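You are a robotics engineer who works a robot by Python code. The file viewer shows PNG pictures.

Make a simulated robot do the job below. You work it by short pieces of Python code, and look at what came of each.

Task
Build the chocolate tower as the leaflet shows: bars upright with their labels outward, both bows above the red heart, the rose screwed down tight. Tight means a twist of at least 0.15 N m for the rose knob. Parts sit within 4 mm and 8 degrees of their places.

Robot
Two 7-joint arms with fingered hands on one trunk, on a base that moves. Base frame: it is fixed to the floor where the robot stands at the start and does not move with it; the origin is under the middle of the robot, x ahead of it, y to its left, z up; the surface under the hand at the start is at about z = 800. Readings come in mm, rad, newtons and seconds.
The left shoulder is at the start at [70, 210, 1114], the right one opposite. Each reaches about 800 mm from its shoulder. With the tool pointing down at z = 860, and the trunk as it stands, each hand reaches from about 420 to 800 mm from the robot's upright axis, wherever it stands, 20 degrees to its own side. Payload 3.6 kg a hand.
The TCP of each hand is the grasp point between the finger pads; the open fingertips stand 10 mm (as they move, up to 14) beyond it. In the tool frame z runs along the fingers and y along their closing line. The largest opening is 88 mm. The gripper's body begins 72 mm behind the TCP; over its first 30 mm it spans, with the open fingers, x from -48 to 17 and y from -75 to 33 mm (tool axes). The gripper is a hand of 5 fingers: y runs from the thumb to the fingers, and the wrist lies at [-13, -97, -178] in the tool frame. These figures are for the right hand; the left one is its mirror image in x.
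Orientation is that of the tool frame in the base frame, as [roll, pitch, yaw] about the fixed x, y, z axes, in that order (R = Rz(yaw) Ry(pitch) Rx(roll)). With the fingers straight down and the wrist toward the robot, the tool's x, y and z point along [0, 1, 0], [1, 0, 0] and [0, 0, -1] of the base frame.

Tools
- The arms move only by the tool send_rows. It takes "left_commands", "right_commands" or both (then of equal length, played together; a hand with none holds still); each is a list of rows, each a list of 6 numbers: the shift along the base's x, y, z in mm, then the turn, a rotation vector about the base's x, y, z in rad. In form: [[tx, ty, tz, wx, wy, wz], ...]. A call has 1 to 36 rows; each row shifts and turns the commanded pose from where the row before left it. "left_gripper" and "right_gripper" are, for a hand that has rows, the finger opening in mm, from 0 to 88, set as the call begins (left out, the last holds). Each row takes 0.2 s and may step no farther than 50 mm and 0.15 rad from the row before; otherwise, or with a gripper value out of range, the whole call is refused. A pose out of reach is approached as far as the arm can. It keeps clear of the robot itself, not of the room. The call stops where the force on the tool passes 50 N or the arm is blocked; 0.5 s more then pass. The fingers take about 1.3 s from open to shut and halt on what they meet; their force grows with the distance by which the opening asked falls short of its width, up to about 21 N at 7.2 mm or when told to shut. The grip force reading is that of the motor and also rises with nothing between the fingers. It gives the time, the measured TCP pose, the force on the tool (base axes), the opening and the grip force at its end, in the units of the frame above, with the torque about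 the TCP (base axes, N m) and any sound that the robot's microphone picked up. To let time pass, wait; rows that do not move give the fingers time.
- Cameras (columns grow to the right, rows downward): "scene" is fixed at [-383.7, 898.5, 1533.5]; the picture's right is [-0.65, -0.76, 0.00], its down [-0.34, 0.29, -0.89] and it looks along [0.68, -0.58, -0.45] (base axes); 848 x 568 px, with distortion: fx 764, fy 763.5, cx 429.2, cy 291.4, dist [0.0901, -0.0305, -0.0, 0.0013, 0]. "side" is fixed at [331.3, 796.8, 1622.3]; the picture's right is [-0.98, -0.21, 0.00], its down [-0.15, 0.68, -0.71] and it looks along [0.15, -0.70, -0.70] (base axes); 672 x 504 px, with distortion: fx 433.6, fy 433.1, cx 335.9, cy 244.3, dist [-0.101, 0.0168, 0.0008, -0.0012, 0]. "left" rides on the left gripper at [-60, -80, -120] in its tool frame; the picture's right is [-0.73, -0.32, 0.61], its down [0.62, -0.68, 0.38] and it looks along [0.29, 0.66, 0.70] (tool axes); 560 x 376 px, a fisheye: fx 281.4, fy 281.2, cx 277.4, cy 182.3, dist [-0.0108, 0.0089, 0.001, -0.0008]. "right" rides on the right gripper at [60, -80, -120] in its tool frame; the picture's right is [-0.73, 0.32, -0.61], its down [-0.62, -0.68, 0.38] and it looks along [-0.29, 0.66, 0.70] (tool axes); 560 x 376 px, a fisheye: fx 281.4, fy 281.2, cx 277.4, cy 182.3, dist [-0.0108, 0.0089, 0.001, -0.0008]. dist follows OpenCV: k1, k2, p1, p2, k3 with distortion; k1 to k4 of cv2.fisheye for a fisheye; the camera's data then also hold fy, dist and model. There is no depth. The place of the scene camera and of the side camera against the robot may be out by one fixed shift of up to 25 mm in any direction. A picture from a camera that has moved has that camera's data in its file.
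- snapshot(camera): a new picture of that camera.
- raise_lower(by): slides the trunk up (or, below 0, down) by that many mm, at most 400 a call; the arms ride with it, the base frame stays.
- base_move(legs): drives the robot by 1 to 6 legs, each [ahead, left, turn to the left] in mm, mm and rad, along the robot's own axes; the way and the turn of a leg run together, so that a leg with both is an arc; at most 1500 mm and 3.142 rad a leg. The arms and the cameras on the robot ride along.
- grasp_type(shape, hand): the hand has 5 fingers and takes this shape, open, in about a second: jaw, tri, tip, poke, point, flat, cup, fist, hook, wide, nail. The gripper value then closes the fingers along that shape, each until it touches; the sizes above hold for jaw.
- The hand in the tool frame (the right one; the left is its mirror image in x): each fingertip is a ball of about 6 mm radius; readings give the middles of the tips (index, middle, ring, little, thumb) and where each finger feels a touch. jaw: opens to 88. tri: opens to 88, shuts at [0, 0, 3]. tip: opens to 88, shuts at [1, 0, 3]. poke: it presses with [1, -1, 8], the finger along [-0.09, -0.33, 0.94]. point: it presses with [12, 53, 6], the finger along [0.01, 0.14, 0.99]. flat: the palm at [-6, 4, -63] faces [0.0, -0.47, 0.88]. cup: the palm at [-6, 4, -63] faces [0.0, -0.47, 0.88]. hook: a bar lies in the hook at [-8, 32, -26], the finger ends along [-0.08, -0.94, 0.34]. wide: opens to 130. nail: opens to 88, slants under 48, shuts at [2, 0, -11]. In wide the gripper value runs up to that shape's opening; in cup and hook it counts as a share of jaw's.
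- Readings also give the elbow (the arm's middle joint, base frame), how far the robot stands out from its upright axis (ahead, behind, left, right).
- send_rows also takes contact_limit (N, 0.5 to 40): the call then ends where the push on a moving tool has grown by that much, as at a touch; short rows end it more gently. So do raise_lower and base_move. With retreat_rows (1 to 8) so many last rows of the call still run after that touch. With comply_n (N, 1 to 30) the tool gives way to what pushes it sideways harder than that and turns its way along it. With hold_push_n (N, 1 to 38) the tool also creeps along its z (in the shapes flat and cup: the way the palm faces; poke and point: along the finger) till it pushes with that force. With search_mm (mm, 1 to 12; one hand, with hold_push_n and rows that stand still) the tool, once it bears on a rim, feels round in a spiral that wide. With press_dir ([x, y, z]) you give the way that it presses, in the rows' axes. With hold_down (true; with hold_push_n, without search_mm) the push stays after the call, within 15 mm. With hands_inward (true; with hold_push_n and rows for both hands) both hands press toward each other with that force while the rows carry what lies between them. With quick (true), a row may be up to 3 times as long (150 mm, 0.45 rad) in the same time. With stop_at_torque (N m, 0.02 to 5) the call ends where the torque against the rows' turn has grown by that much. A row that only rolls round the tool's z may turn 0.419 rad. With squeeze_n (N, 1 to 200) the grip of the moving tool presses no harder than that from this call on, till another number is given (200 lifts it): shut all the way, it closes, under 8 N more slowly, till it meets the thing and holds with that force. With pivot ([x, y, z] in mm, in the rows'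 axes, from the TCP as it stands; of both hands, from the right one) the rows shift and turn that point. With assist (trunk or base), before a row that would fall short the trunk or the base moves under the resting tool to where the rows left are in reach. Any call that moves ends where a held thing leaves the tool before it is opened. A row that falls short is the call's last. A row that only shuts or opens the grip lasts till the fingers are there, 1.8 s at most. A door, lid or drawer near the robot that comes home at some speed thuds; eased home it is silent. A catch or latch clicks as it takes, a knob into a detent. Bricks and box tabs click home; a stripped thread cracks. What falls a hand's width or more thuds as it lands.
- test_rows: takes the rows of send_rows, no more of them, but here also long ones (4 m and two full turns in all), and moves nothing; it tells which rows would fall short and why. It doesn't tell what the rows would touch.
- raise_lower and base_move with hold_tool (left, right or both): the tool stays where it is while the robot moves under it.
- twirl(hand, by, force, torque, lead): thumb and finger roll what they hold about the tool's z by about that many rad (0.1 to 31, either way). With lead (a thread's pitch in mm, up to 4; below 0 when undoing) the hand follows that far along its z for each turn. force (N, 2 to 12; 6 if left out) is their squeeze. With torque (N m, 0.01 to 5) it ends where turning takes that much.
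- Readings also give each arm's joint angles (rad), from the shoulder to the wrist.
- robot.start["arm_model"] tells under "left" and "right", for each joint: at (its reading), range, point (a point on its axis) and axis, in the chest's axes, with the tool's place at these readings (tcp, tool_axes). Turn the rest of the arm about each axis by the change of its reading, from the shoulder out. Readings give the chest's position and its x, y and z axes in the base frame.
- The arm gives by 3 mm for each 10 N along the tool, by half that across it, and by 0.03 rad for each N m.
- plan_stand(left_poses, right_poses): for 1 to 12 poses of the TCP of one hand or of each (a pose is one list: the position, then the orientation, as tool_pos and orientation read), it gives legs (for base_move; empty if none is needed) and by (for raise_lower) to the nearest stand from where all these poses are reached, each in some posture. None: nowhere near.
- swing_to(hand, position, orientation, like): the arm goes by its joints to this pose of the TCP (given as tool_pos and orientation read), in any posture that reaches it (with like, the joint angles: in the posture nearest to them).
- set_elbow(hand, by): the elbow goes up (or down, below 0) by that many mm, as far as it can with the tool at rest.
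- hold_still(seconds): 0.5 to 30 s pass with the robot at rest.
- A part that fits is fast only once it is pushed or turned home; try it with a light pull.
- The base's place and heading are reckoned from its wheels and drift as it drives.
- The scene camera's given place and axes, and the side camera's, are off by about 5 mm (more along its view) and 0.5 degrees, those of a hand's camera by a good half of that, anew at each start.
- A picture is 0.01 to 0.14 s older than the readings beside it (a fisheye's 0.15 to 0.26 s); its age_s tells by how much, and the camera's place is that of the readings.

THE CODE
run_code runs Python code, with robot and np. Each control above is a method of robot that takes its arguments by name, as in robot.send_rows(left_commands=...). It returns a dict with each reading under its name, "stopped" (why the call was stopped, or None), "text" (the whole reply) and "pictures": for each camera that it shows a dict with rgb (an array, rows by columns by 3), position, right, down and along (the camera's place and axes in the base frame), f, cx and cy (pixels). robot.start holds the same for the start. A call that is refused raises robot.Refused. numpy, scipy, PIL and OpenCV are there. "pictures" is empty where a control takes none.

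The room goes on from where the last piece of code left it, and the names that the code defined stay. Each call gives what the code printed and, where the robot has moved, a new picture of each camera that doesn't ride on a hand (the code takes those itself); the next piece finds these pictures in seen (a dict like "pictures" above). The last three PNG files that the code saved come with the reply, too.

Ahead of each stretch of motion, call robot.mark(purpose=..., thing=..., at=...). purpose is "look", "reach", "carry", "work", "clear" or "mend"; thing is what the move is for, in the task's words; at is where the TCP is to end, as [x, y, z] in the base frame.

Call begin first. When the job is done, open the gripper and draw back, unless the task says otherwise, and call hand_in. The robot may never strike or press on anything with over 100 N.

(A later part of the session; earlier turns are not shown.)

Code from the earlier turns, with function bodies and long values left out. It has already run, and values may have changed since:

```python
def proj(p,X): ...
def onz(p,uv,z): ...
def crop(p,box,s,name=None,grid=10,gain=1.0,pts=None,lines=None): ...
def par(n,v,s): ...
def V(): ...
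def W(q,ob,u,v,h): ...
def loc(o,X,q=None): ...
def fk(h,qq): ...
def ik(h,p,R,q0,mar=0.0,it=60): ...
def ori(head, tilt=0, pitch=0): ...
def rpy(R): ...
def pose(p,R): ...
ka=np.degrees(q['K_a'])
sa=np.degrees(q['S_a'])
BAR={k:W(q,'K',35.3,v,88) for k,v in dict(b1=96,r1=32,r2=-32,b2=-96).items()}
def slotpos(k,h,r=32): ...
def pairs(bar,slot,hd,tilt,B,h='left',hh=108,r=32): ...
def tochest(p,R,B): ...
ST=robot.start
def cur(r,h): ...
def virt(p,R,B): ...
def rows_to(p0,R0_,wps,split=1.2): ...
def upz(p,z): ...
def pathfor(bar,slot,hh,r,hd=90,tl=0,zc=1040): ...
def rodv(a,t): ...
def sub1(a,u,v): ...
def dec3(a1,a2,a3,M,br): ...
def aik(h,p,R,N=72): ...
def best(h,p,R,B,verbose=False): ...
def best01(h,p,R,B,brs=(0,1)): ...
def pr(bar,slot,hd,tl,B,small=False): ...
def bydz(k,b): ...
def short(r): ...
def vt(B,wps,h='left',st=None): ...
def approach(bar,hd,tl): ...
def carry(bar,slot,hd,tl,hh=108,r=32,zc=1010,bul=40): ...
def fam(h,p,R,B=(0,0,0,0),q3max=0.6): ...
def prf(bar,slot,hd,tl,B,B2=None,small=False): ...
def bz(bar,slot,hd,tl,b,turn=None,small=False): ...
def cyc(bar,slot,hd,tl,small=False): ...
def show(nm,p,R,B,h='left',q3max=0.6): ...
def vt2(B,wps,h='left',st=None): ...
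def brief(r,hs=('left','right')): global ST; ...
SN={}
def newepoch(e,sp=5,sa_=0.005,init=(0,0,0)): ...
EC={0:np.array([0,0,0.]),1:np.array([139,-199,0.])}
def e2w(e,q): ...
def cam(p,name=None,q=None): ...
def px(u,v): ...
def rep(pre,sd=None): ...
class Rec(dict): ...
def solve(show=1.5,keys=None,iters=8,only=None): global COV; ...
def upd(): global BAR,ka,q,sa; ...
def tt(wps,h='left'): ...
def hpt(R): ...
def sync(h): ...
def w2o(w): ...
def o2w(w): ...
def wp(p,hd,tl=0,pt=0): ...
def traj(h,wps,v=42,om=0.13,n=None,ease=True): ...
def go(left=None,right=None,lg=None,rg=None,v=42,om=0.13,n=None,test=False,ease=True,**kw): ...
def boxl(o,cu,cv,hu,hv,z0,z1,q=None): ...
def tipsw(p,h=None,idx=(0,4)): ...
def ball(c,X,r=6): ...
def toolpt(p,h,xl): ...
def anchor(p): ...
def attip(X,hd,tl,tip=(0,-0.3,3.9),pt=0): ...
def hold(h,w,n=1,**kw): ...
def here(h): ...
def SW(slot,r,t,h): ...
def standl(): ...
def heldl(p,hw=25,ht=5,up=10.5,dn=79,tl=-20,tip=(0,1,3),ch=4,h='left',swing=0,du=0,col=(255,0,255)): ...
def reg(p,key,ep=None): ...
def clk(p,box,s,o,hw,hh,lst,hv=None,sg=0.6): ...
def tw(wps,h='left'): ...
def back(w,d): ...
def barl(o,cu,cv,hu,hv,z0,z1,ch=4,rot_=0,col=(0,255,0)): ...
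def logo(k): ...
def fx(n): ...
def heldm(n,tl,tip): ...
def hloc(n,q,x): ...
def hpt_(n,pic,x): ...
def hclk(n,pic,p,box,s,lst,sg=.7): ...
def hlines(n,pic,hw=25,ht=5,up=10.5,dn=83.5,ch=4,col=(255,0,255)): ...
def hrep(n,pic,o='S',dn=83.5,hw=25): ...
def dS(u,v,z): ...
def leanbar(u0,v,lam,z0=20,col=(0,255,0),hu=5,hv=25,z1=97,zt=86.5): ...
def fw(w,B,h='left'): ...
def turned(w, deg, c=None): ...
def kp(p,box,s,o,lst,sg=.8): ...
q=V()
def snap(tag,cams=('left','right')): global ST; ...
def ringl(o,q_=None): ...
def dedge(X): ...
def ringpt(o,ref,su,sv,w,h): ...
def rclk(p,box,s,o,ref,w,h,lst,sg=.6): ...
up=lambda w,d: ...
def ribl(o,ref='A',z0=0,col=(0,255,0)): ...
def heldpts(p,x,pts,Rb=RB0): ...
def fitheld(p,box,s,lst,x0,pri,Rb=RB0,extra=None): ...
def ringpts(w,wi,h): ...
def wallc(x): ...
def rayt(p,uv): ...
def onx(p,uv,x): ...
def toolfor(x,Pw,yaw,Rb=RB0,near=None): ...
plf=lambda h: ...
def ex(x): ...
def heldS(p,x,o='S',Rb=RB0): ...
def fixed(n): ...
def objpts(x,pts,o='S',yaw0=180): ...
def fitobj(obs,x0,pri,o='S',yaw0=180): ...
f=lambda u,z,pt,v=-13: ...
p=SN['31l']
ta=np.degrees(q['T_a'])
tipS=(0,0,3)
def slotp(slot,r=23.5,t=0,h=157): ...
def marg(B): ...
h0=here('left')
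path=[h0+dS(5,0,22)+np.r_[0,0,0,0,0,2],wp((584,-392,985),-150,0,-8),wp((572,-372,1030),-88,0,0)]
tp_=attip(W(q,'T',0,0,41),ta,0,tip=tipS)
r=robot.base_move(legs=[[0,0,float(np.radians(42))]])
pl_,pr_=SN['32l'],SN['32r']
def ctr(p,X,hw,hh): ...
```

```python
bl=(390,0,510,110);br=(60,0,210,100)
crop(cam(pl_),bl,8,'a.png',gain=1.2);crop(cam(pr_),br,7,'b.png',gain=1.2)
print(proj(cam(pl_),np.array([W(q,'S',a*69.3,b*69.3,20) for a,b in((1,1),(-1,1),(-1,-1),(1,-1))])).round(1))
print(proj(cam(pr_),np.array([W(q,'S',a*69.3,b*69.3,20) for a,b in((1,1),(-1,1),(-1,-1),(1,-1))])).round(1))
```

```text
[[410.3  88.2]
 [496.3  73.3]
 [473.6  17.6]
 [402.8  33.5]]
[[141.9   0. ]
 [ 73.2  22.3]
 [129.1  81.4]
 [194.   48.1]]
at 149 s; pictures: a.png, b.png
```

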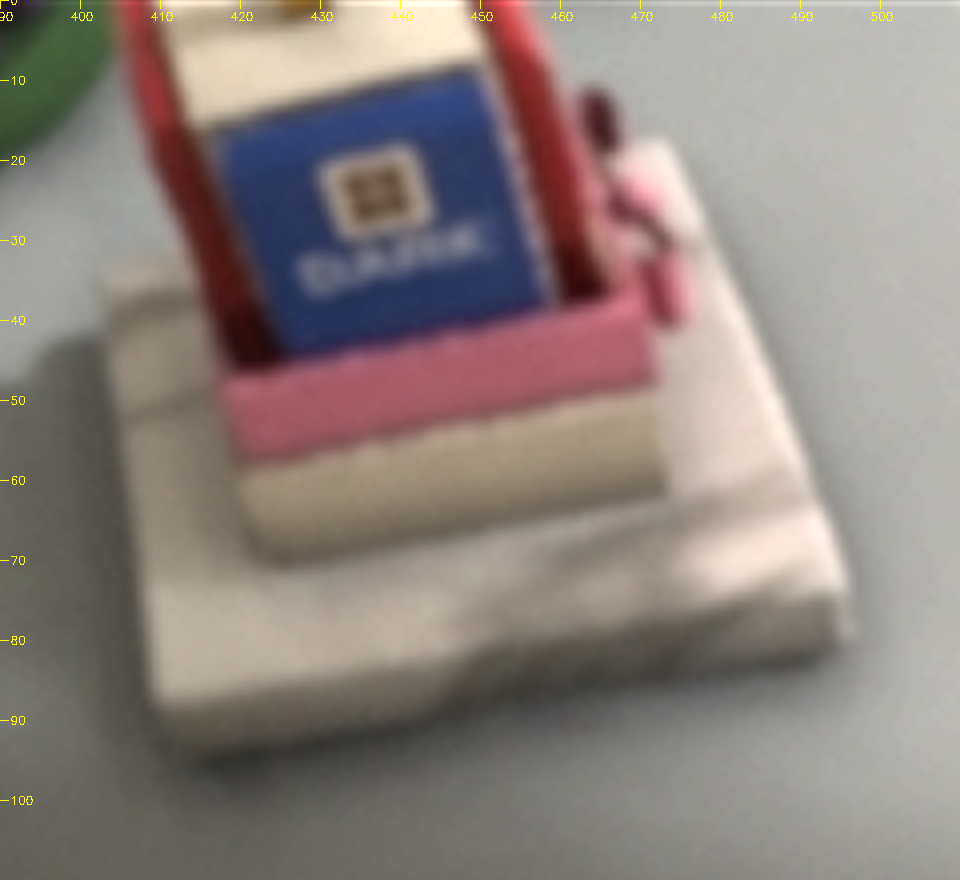

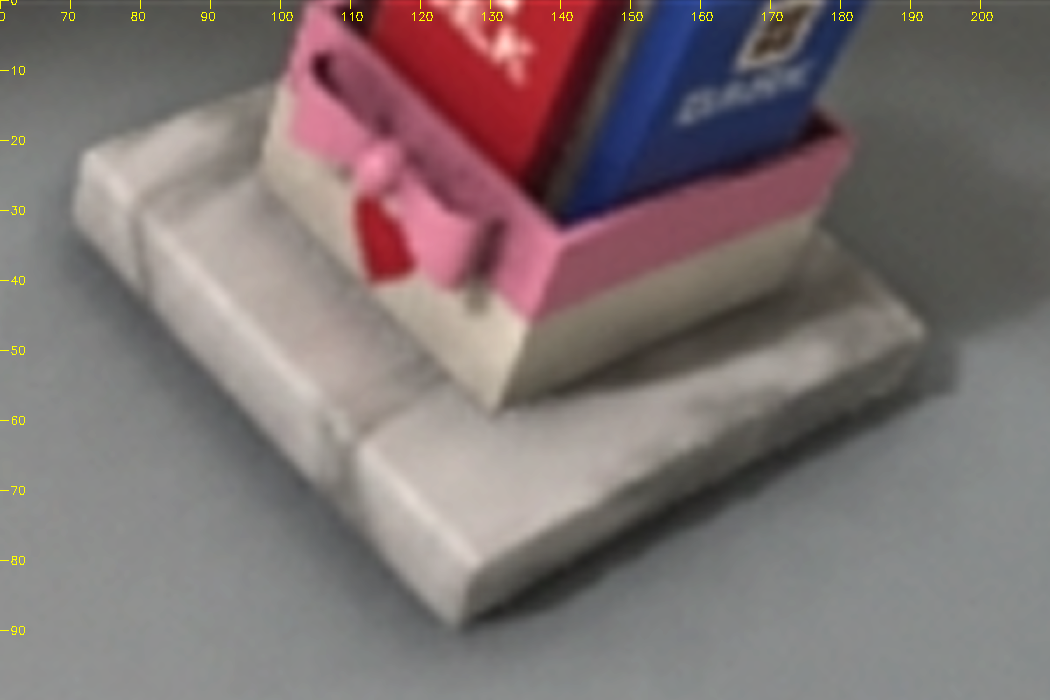

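```python
clk(pl_,bl,8,'S','pl','ph',[(1,1,155,708),(-1,1,848,588),(-1,-1,665,136),(1,-1,101,266)])
clk(pl_,bl,8,'S','w','wh',[(1,1,242,470),(-1,1,661,388)])
clk(pr_,br,7,'S','pl','ph',[(-1,1,83,152),(-1,-1,474,570),(1,-1,928,330)])
clk(pr_,br,7,'S','w','ph',[(-1,-1,497,411),(-1,1,262,176)])
sd=solve(show=9);rep(('e3','32','S_x','S_y'),sd);upd()
tp_=attip(W(q,'T',0,0,41),ta,0,tip=tipS)
hv=up(tp_,36+92)
path=[wp((590,120,1022),-25),wp((640,290,1000),-6),hv]
robot.mark(purpose='reach',thing='upper tier',at=[round(float(x),1) for x in w2o(tp_)[:3]])
r=go(left=path,lg=54,v=42)
r=robot.raise_lower(by=-92,hold_tool='right');brief(r);sync('left');sync('right')
snap('33',('left',));p=SN['33l']
def tierl(o='T',z0=0):
    q=V();return boxl(o,0,0,q['T_c'],q['T_c'],z0+q['T_wh'],z0+q['T_ch'])+boxl(o,0,0,q['T_w'],q['T_w'],z0+q['T_t'],z0+q['T_wh'])+boxl(o,0,0,q['T_pl'],q['T_pl'],z0,z0+q['T_t'])[1:2]
box=(220,130,440,350)
crop(cam(p),box,4.5,'a.png',gain=1.2);crop(cam(p),box,4.5,'b.png',gain=1.2,lines=tierl())
```

```text
{'S_x': (520.7, 0.5), 'S_y': (-387.4, 0.5), 'e3x': (0.1, 1.4), 'e3y': (-0.9, 1.9), 'e3a': (-0.0062, 0.0044), '32l_p0': (-0.2, 0.9), '32l_r0': (0.0007, 0.0016), '32l_p1': (0.4, 0.9), '32l_r1': (-0.0003, 0.0017), '32l_p2': (-0.6, 0.9), '32l_r2': (-0.0006, 0.0017), '32r_p0': (0.2, 0.9), '32r_r0': (0.0006, 0.0017), '32r_p1': (-0.4, 0.9), '32r_r1': (-0.0007, 0.0017), '32r_p2': (-0.1, 0.9), '32r_r2': (-0.0, 0.0017)}
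stopped: None | t 154.3 base [134.5, -197.7, -0.306] chest [139.8, -199.5, 1334.5]
  left [702.1, 399.0, 973.4] [-3.14, -0.001, 1.614] F [-0.1, 0.3, -1.2] M [0.03, -0.05, -0.03] w 54.4 gf 0.0 q [0.028, 1.4, -0.487, 0.787, -0.878, 0.586, 2.368]
   > left joints allow a turn about the tool's z of: [0.175, -0.175]
  err left [ 2.1  1.3 -0.9] [0.05 0.09 0.03] tips [[-8.2, 32.8, 2.8], [0.0, -34.5, 2.7]]
stopped: None | t 156.3 base [134.6, -197.7, -0.306] chest [139.4, -198.3, 1244.5]
  left [702.2, 400.7, 881.2] [-3.14, -0.001, 1.614] F [0.0, -0.3, -0.3] M [-0.01, 0.01, 0.01] w 54.4 gf 0.0 q [0.054, 1.412, -0.543, 0.791, -0.836, 0.574, 2.353]
  right [359.7, -673.4, 977.3] [-3.141, 0.004, 1.788] F [0.4, 0.8, 0.5] M [0.01, 0.01, -0.02] w 87.9 gf 0.1 q [-0.283, 2.283, -0.674, 2.197, -1.883, -0.25, -2.752]
  pic 33l vs last reading [ 0.3 -0.   1.4]
at 156 s; pictures: scene, side, a.png, b.png
```

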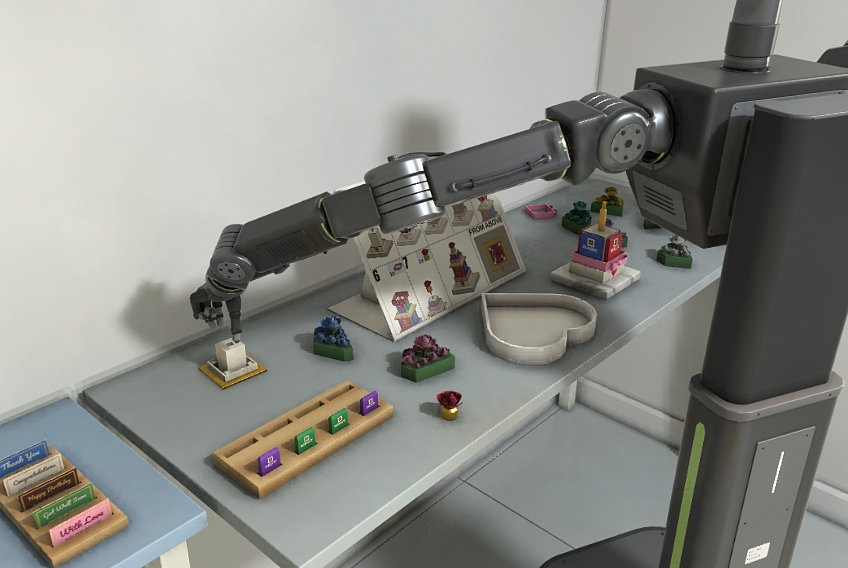

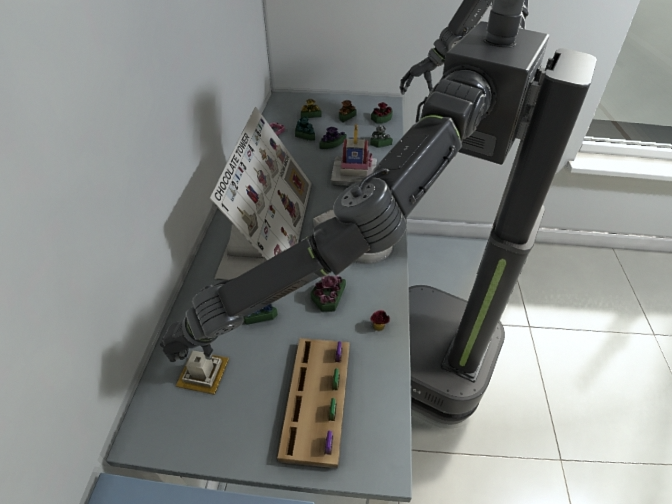

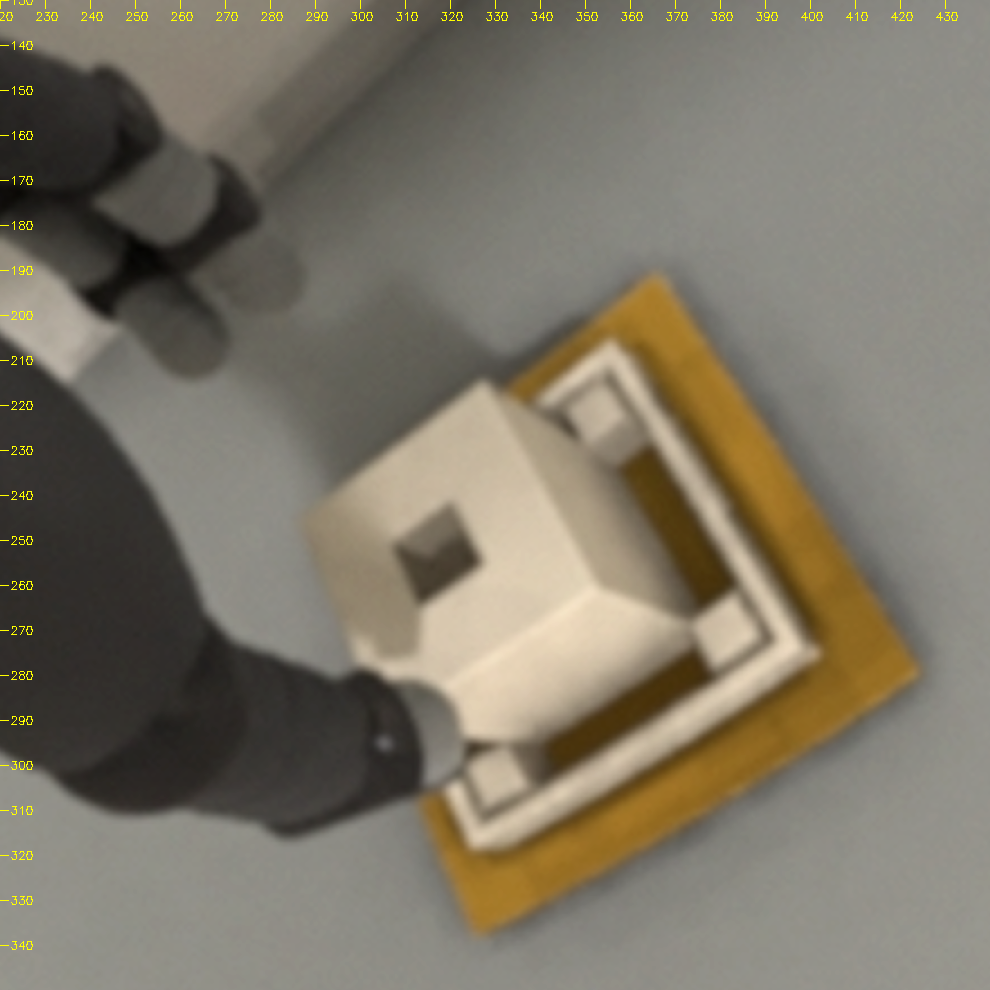

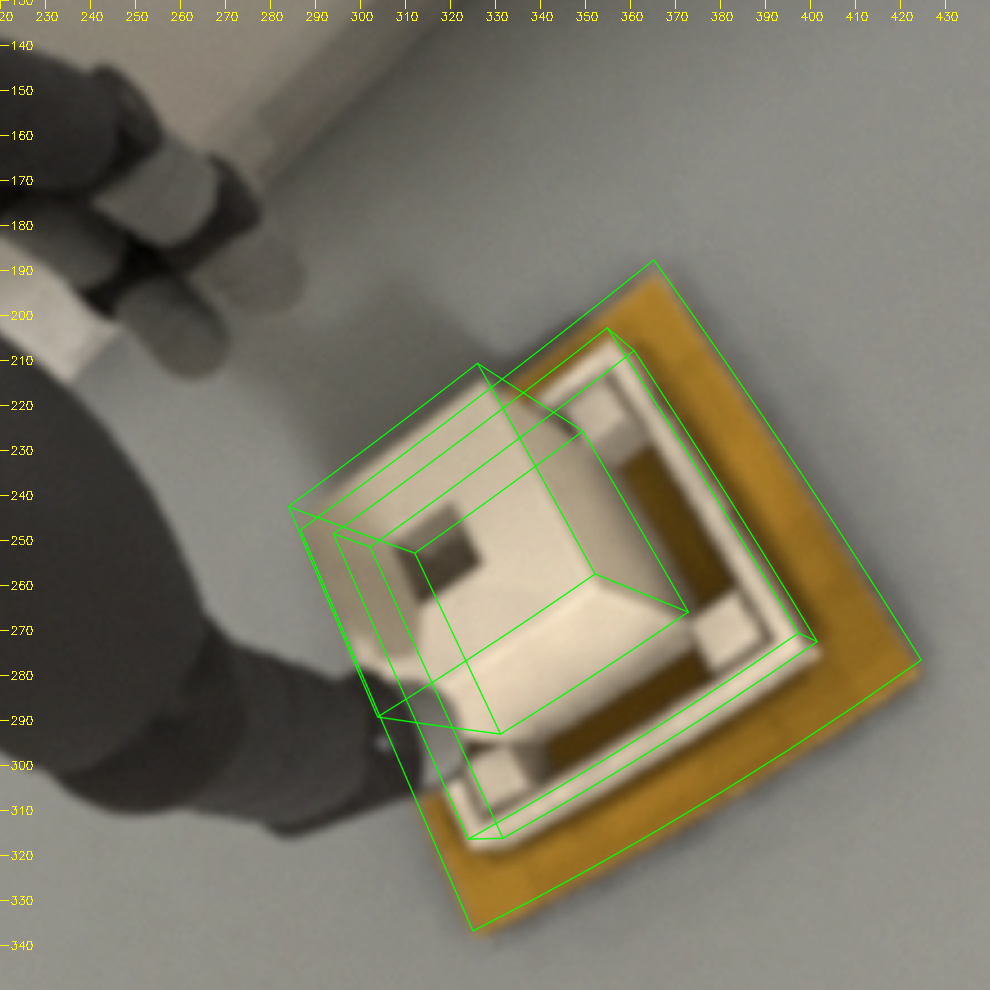

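```python
par('T_ho',5.5,1.5);par('T_wi',28,1.5);par('T_po',19,2);par('T_poh',15,3)
clk(p,box,4.5,'T','pl','t',[(1,-1,657,271),(-1,-1,921,671),(-1,1,477,939)])
clk(p,box,4.5,'T','w','wh',[(1,-1,611,339),(-1,1,474,851)])
clk(p,box,4.5,'T','w','t',[(-1,-1,823,654)])
clk(p,box,4.5,'T','c','ch',[(1,-1,484,379),(1,1,299,521),(-1,-1,597,585)])
clk(p,box,4.5,'T','ho','ch',[(1,-1,453,502),(1,1,391,543),(-1,1,421,606),(-1,-1,484,563)])
clk(p,box,4.5,'T','wi','wh',[(1,-1,606,371),(-1,-1,776,640),(-1,1,484,824)])
clk(p,box,4.5,'T','po','poh',[(-1,-1,692,622)])
sd=solve(show=9);rep(('T_','e3','33','zt'),sd);upd()
c=cam(p)
for nm,uv in(('post a',(692,622)),('b',(732,593)),('c',(757,640)),('d',(716,672)),('e',(501,742)),('f',(531,779)),('g',(487,811)),('h',(599,380)),('i',(627,416)),('j',(592,440))):
    print(nm,loc('T',onz(c,np.array(uv)/4.5+box[:2],q['zt']+q['T_poh'])).round(1))
for nm,uv in(('floor',(622,468)),('f2',(546,760))): print(nm,loc('T',onz(c,np.array(uv)/4.5+box[:2],q['zt']+q['T_t'])).round(1))
crop(cam(p),box,4.5,'b.png',gain=1.2,lines=tierl())
```

```text
{'zt': (802.2, 0.8), 'T_x': (703.7, 1.0), 'T_y': (393.4, 0.7), 'T_a': (0.0368, 0.0034), 'T_pl': (43.4, 0.2), 'T_t': (2.4, 0.6), 'T_w': (31.3, 0.2), 'T_wh': (14.5, 0.7), 'T_c': (18.1, 0.2), 'T_ch': (51.9, 0.6), 'e3x': (0.5, 0.9), 'e3y': (-0.2, 1.2), 'e3a': (-0.0081, 0.0019), '33l_p0': (0.1, 0.9), '33l_r0': (-0.0005, 0.0017), '33l_p1': (-0.0, 0.8), '33l_r1': (0.0002, 0.0017), '33l_p2': (1.1, 0.7), '33l_r2': (0.0002, 0.0017), 'T_ho': (5.5, 0.1), 'T_wi': (27.9, 0.2), 'T_po': (18.5, 0.8), 'T_poh': (15.8, 2.6)}
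post a [-18.3 -18.6  15.8]
b [-18.2 -26.2  15.8]
c [-26.7 -25.8  15.8]
d [-27.3 -18.   15.8]
e [-17.7  18.4  15.8]
f [-25.9  16.5  15.8]
g [-26.8  25.7  15.8]
h [ 26.  -25.9  15.8]
i [ 17.4 -26.6  15.8]
j [ 17.7 -19.5  15.8]
floor [ 16.4 -18.7   2.4]
f2 [-20.8  18.    2.4]
at 156 s; pictures: b.png
```

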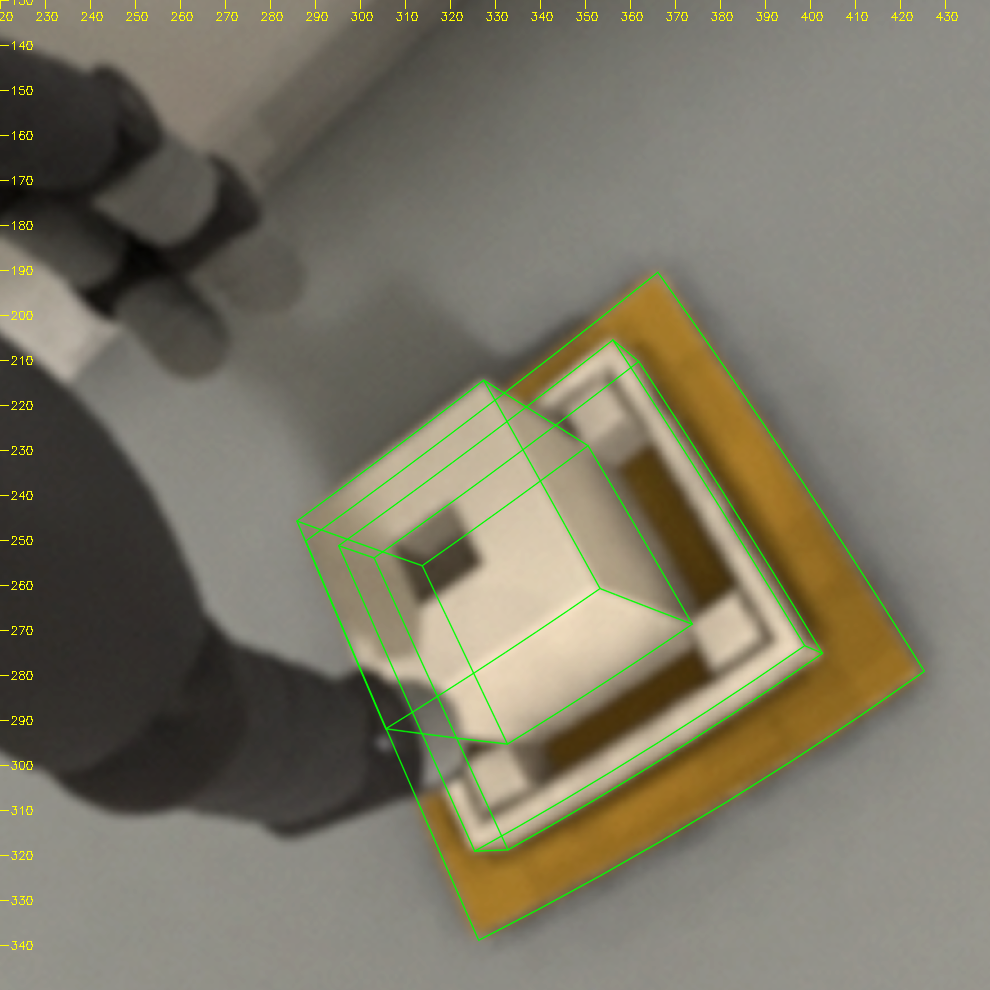

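```python
anchor(p);ta=np.degrees(q['T_a'])
tp_=attip(W(q,'T',0,0,39),ta,0,tip=(0,-0.7,3))
r=go(left=[up(tp_,18),tp_],v=9,lg=44)
r=hold('left',0,squeeze_n=14);print(r['left_fingertips'])
snap('34',('left',));p=SN['34l']
box=(210,110,430,330)
crop(cam(p),box,4.5,'b.png',gain=1.2,lines=tierl())
print(loc('T',tipsw(p,idx=(0,1,4))).round(1))
```

```text
anchor shift [ 0.49 -0.06  2.52  0.02  0.01 -0.09]
stopped: None | t 158.9 base [134.6, -197.7, -0.306] chest [139.3, -198.6, 1244.6]
  left [697.8, 398.6, 843.4] [-3.14, -0.001, 1.614] F [-0.5, 0.8, 0.3] M [0.01, 0.0, -0.02] w 42.8 gf 0.0 q [0.15, 1.286, -0.552, 0.66, -0.892, 0.592, 2.269]
   > left joints allow a turn about the tool's z of: [0.175, -0.175]
  err left [-1.3  0.4 -0.8] [ 0.05  0.09 -0.1 ] tips [[-6.0, 27.5, 2.3], [0.3, -28.1, 3.5]]
stopped: None | t 160.3 base [134.6, -197.7, -0.306] chest [139.3, -198.5, 1244.5]
  left [697.9, 398.5, 843.2] [-3.14, -0.001, 1.614] F [0.9, 0.4, -0.4] M [0.0, -0.01, -0.03] w 30.7 gf 14.2 q [0.148, 1.285, -0.552, 0.66, -0.892, 0.592, 2.267]
   > left_mean force: [0.18, -0.22, 0.11]
   > left_touch: [[-7.1, 18.4, 2.5], [7.2, 17.5, 3.4], -, -, [-0.1, -17.8, 2.5]]
   > right_mean force: [0.24, -0.12, -0.02]
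   > left joints allow a turn about the tool's z of: [0.175, -0.175]
  tips [[-6.7, 20.7, 3.6], [-0.2, -21.8, 1.7]]
[[-6.7, 20.7, 3.6], [6.7, 21.0, 3.4], [20.6, -6.2, -49.6], [29.2, -5.6, -54.9], [-0.2, -21.8, 1.7]]
  pic 34l vs last reading [1.5 0.5 0.3]
[[ 21.7  -5.9  37.6]
 [ 22.    7.5  37.8]
 [-20.8   0.6  39.6]]
at 160 s; pictures: scene, side, b.png
```

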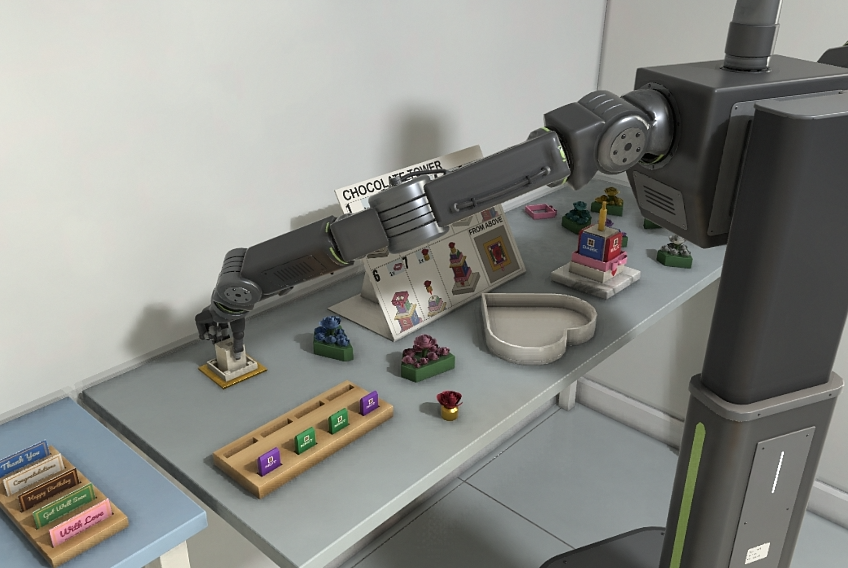

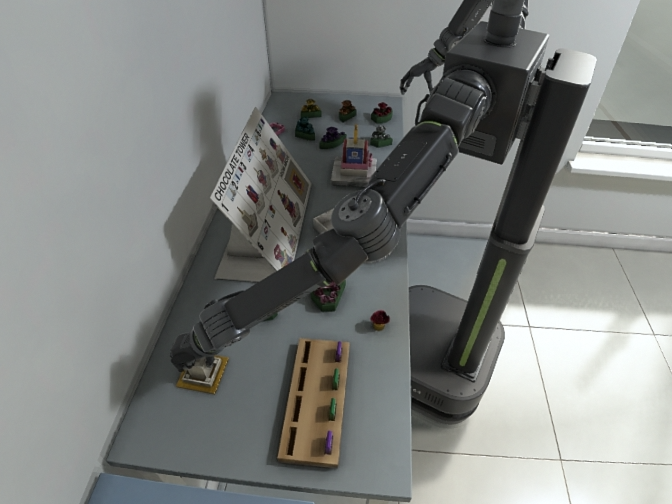

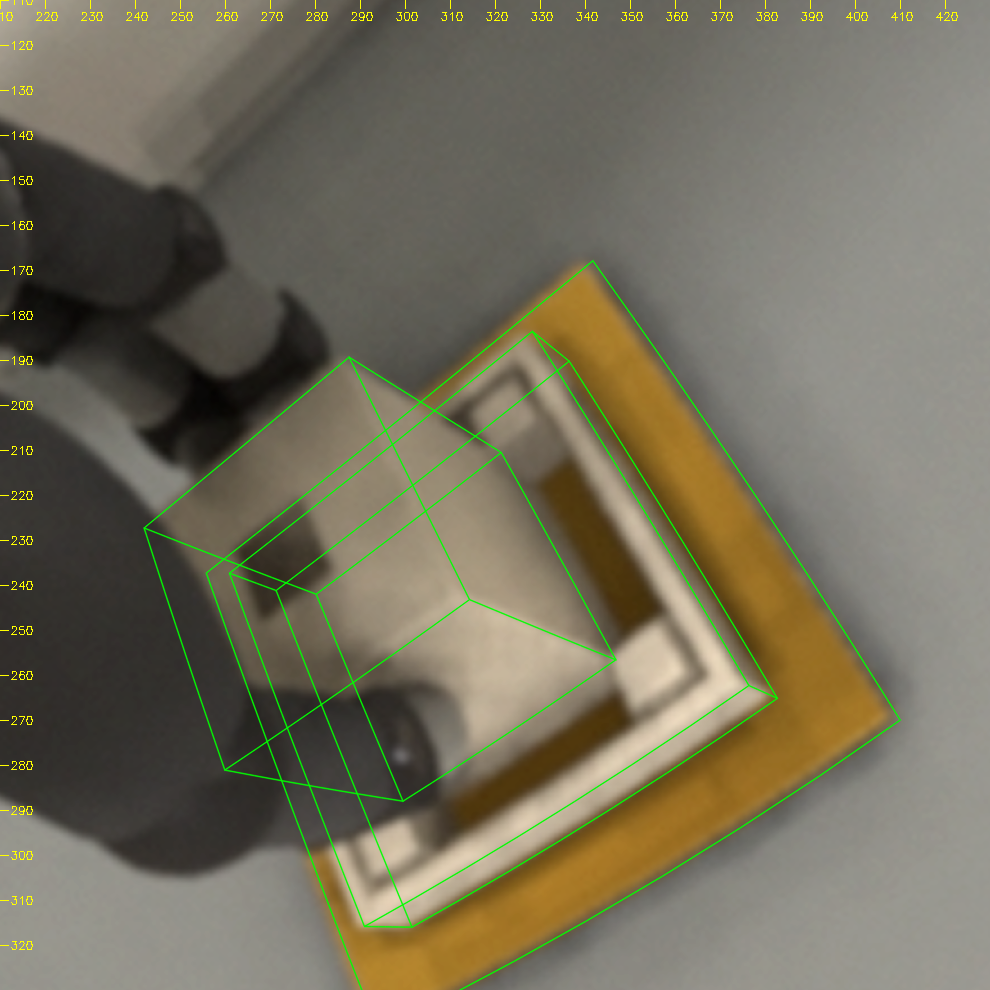

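```python
XT=np.array([0,-0.4,41.3,0,0,0.])
ptf=lambda h,u=0,v=0: toolfor(XT,W(q,'S',u,v,h),sa-90)
robot.mark(purpose='carry',thing='upper tier',at=[round(float(x),1) for x in w2o(ptf(117.3))[:3]])
r=robot.raise_lower(by=108);brief(r);sync('left');sync('right')
path=[wp((625,270,1015),-8),wp((565,20,1045),-40),wp((530,-250,1052),-72),ptf(203),ptf(193)]
r=go(left=path,v=42);print(r['left_fingertips'])
snap('35');p=SN['35l'];pr_=SN['35r']
crop(cam(p),(0,0,560,376),2,'a.png',grid=50,lines=standl())
crop(cam(pr_),(0,0,560,376),2,'b.png',grid=50,lines=standl())
```

```text
stopped: None | t 162.2 base [134.6, -197.7, -0.306] chest [139.8, -198.7, 1348.2]
  left [700.2, 396.5, 949.6] [-3.14, -0.001, 1.614] F [-0.5, 1.2, -1.1] M [0.05, -0.04, -0.01] w 30.3 gf 14.2 q [0.134, 1.3, -0.553, 0.682, -0.885, 0.583, 2.283]
  right [360.6, -674.0, 1082.9] [-3.141, 0.004, 1.788] F [0.1, -0.1, -0.2] M [0.01, -0.01, 0.02] w 87.9 gf 0.1 q [-0.286, 2.302, -0.675, 2.197, -1.888, -0.265, -2.735]
   > left_touch: [[-6.6, 18.4, 3.6], [6.9, 18.9, 3.1], -, -, [-0.3, -18.0, 2.0]]
stopped: None | t 168.3 base [134.6, -197.7, -0.306] chest [139.6, -202.5, 1350.4]
  left [519.0, -380.9, 1039.3] [3.139, -0.002, 0.126] F [-0.1, 0.1, -0.8] M [0.0, 0.01, 0.02] w 29.6 gf 14.1 q [0.838, 0.403, -1.197, 1.937, 0.826, -1.178, 0.19]
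   > left_touch: [[-7.3, 17.8, 3.1], [6.6, 17.3, 2.6], -, -, [-1.2, -18.0, 1.2]]
   > left joints allow a turn about the tool's z of: [2.094, -0.524]
  err left [-2.8  3.6  2.8] [-0.13 -0.13  0.08] tips [[-6.7, 20.7, 3.6], [-1.6, -22.1, 2.1]]
[[-6.7, 20.7, 3.6], [8.0, 20.9, 2.7], [21.3, -2.2, -55.5], [31.5, -3.0, -60.1], [-1.6, -22.1, 2.1]]
  pic 35l vs last reading [ 2.1 -1.9 -1.6]
  pic 35r vs last reading [-0.1 -1.   0.8]
at 168 s; pictures: scene, side, a.png, b.png
```

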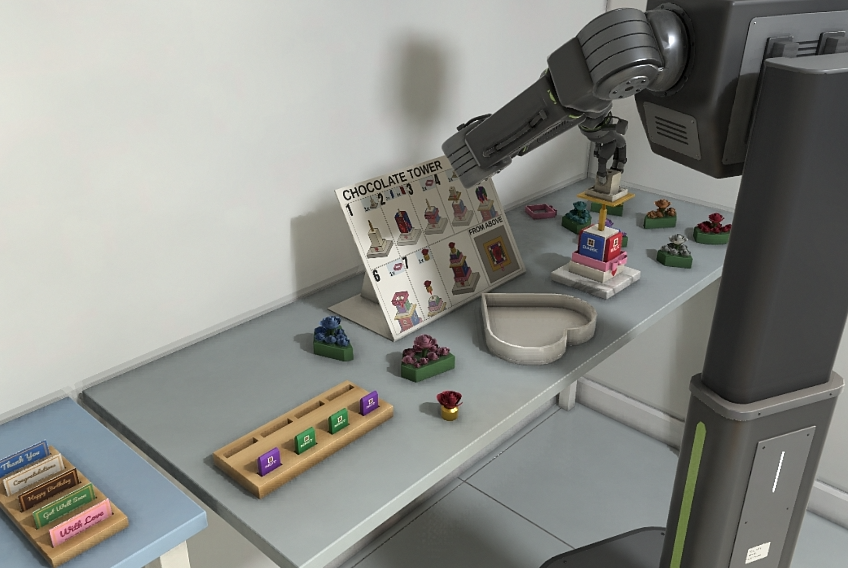

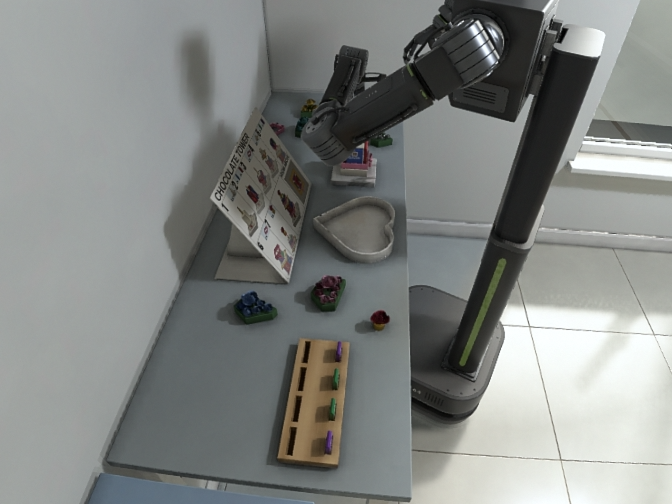

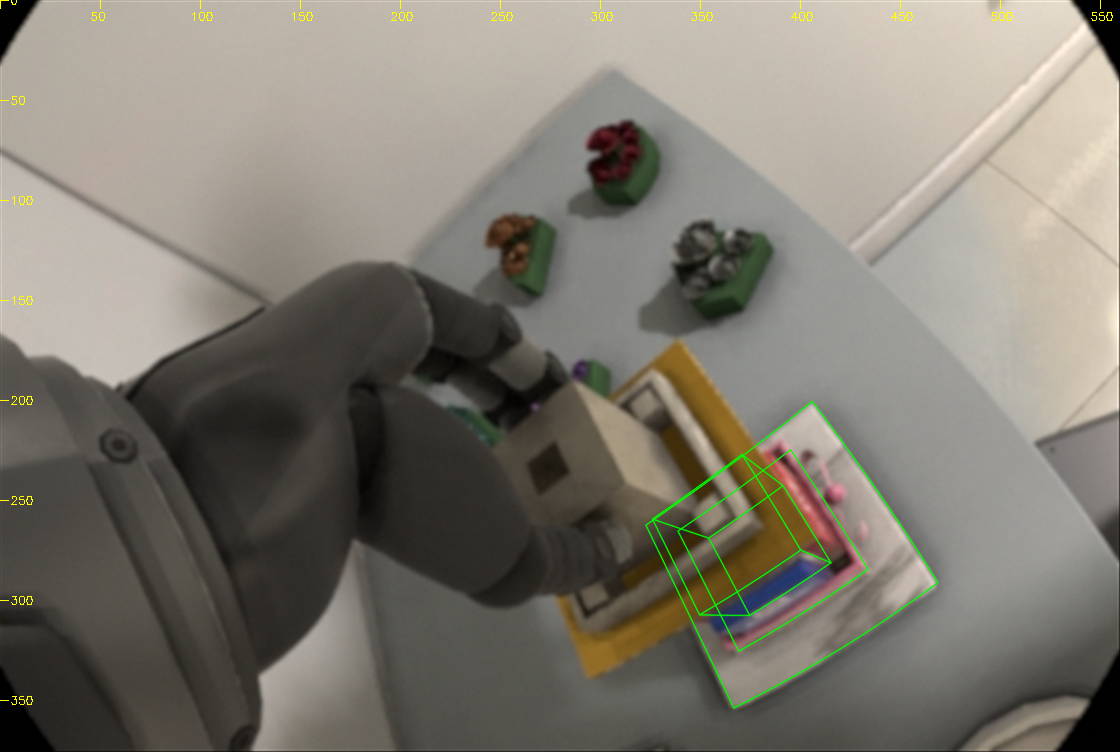

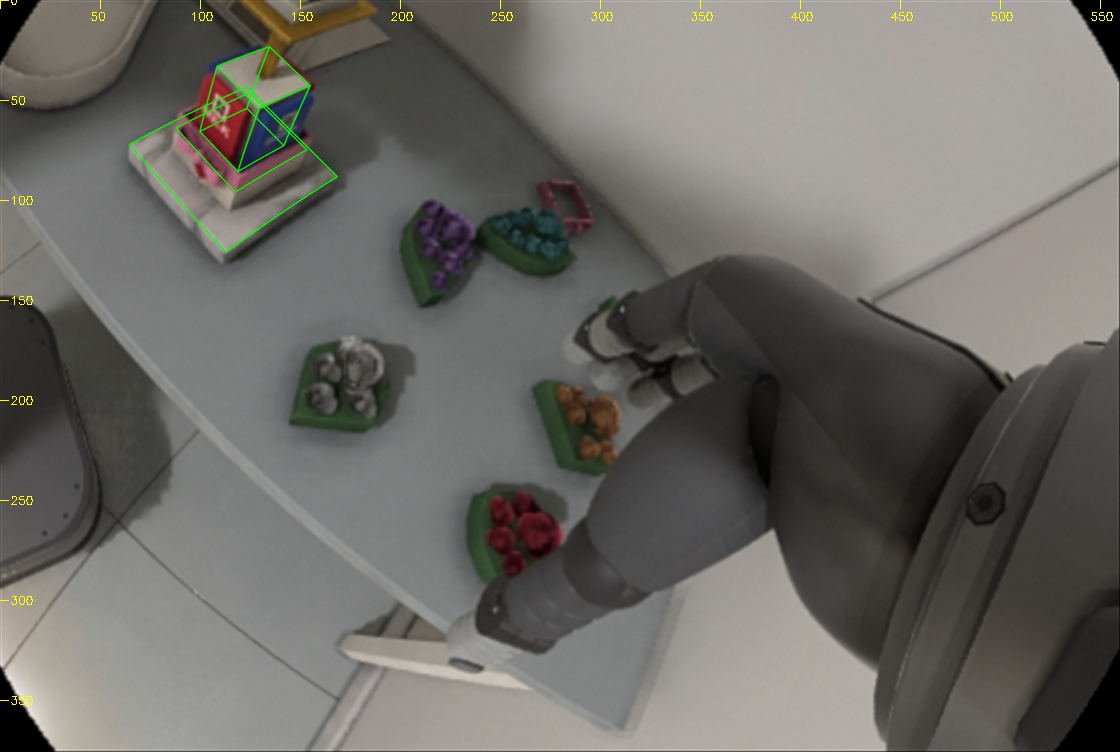

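```python
print(ST['left_elbow'])
b1=(240,160,400,345);b2=(330,190,480,365)
crop(cam(p),b1,5.5,'a.png',gain=1.3);crop(cam(p),b2,5.5,'b.png',gain=1.1)
s=fixed('scene');crop(cam(s),(570,165,645,245),12,'c.png',gain=1.2)
```

```text
[511.4, 5.1, 1159.1]
at 168 s; pictures: a.png, b.png, c.png
```

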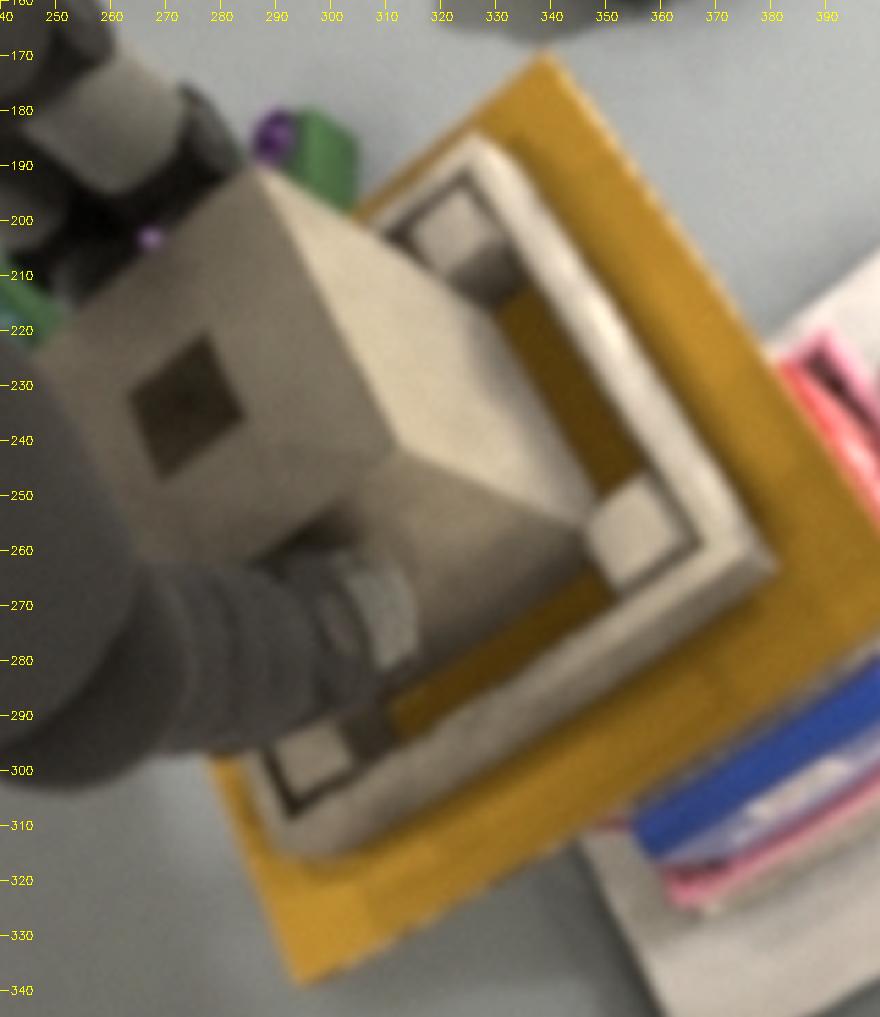

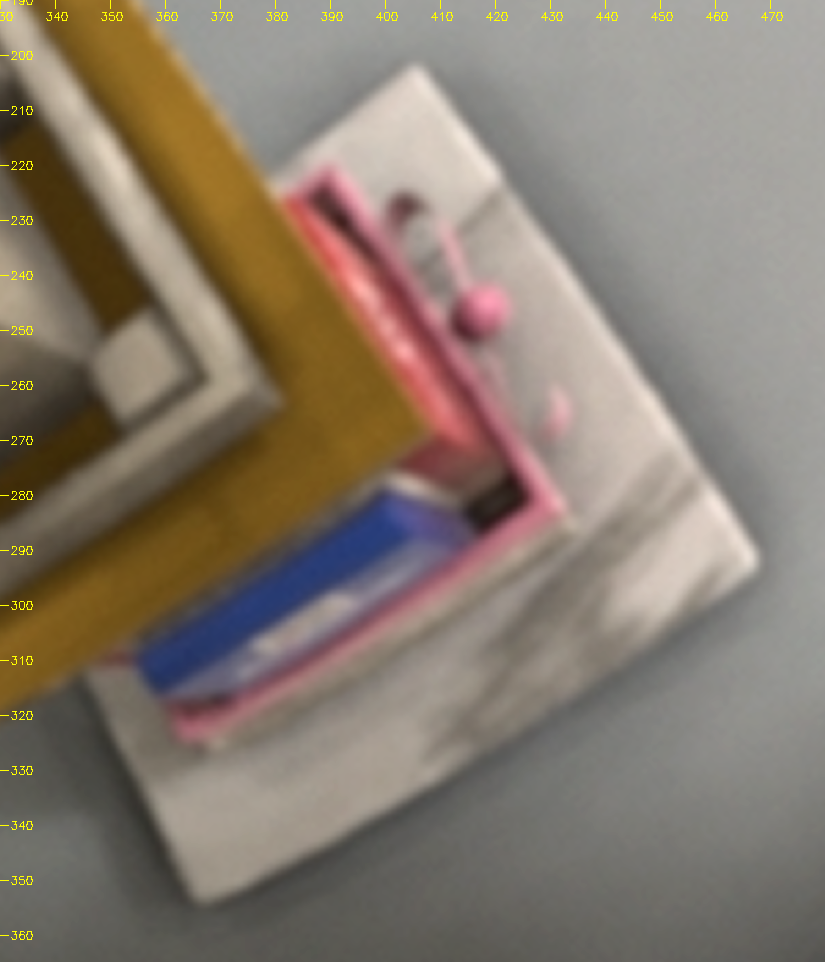

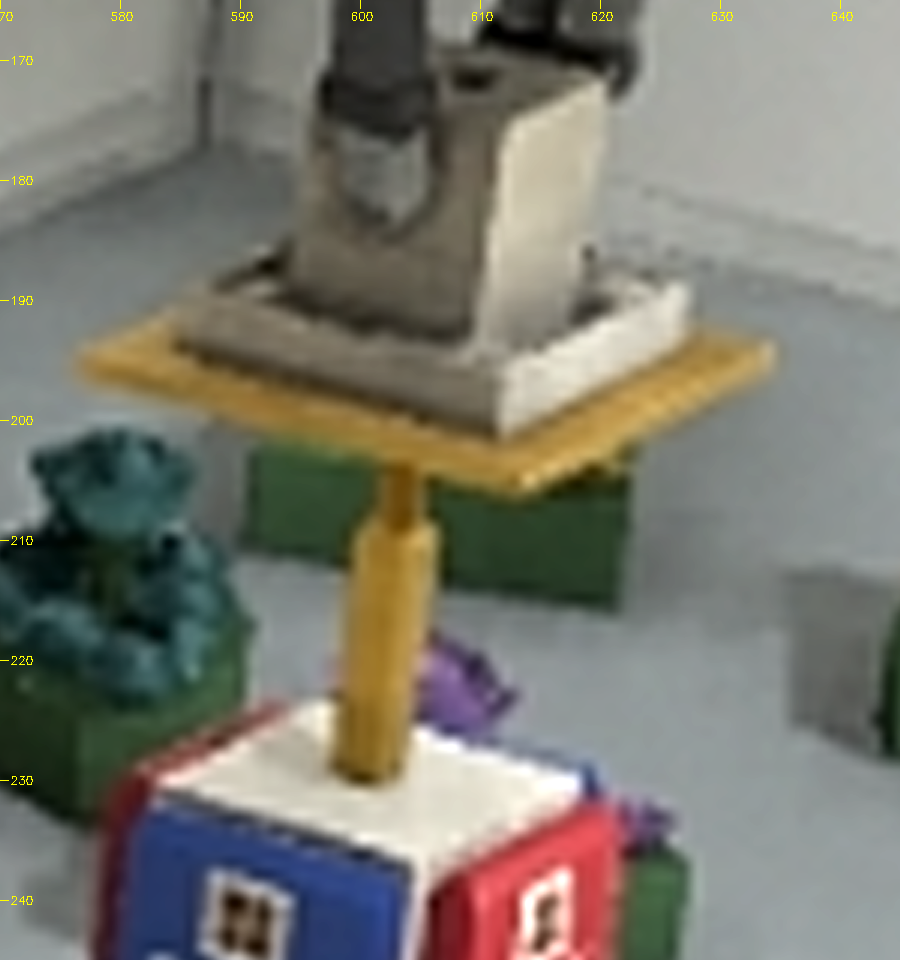

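```python
clk(p,b2,5.5,'S','pl','ph',[(-1,-1,417,61),(-1,1,763,563),(1,1,200,910)])
sd=solve(show=9);rep(('e3','35l','S_x','S_y'),sd);upd()
T_=lambda k:q['T_'+k]
def tierpts():
    c=[(1,1),(1,-1),(-1,-1),(-1,1),(1,1)];sqr=lambda w,z:[(a*w,b*w,z) for a,b in c]
    return [sqr(T_('pl'),T_('t')),sqr(T_('w'),T_('wh')),sqr(T_('c'),T_('ch')),sqr(T_('ho'),T_('ch'))]+[[(a*T_('c'),b*T_('c'),z) for z in(T_('wh'),T_('ch'))] for a,b in c[:4]]
def tp(w,h,a,b): return (a*T_(w),b*T_(w),T_(h))
cv=lambda u,v:((u/5.5+b2[0]-b1[0])*5.5,(v/5.5+b2[1]-b1[1])*5.5)
lst=[(tp('pl','t',1,-1),545,50),(tp('pl','t',-1,1),299,990),(tp('pl','t',-1,-1),*cv(431,431)),(tp('w','wh',1,-1),476,130),(tp('w','t',-1,-1),779,570),
(tp('c','ch',1,-1),258,163),(tp('c','ch',-1,-1),397,448),(tp('ho','ch',1,-1),208,327),(tp('ho','ch',1,1),126,396),(tp('ho','ch',-1,1),163,483),(tp('ho','ch',-1,-1),247,418),
(tp('wi','wh',1,-1),470,168),(tp('wi','wh',-1,-1),705,545),(tp('wi','wh',-1,1),292,822)]
XT=fitheld(p,b1,5.5,lst,XT,np.array([2,1,2,.05,.05,.05]))
heldS(p,XT)
L=[(heldpts(p,XT,l),(0,255,255)) for l in tierpts()]
rod=boxl('S',0,0,4.6,4.6,117.3,165.2)
crop(cam(s),(570,165,645,245),12,'c.png',gain=1.2,lines=L+rod+standl()[:2])
crop(cam(pr_),(90,0,200,70),9,'b.png',gain=1.4,lines=L+rod+standl()[:2])
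```

```text
{'S_x': (520.7, 0.5), 'S_y': (-387.4, 0.5), 'e3x': (0.2, 0.8), 'e3y': (-0.6, 1.1), 'e3a': (-0.0082, 0.0018), '35l_p0': (-0.2, 0.8), '35l_r0': (-0.0006, 0.0017), '35l_p1': (-0.5, 0.8), '35l_r1': (-0.0001, 0.0017), '35l_p2': (-0.4, 0.9), '35l_r2': (0.0003, 0.0017)}
held [-0.1 -0.6 41.8] [ 0.6  0.2 -1.3] sd [0.2 0.2 0.4] [0.3 0.3 0.2] res [ 0.7 -0.2 -0.1 -0.3  0.7 -0.4  0.1  0.6  0.2  0.2 -0.5 -0.5  1.2 -0.2
 -0.4  0.7  0.  -0.1 -0.4  0.1 -0.4  0.1 -0.5  0.6 -0.8  0.2  0.  -0.8]
held in S [ -1.2   0.7 193.2] rpy [  0.4   0.3 -88.6]
at 168 s; pictures: c.png, b.png
```

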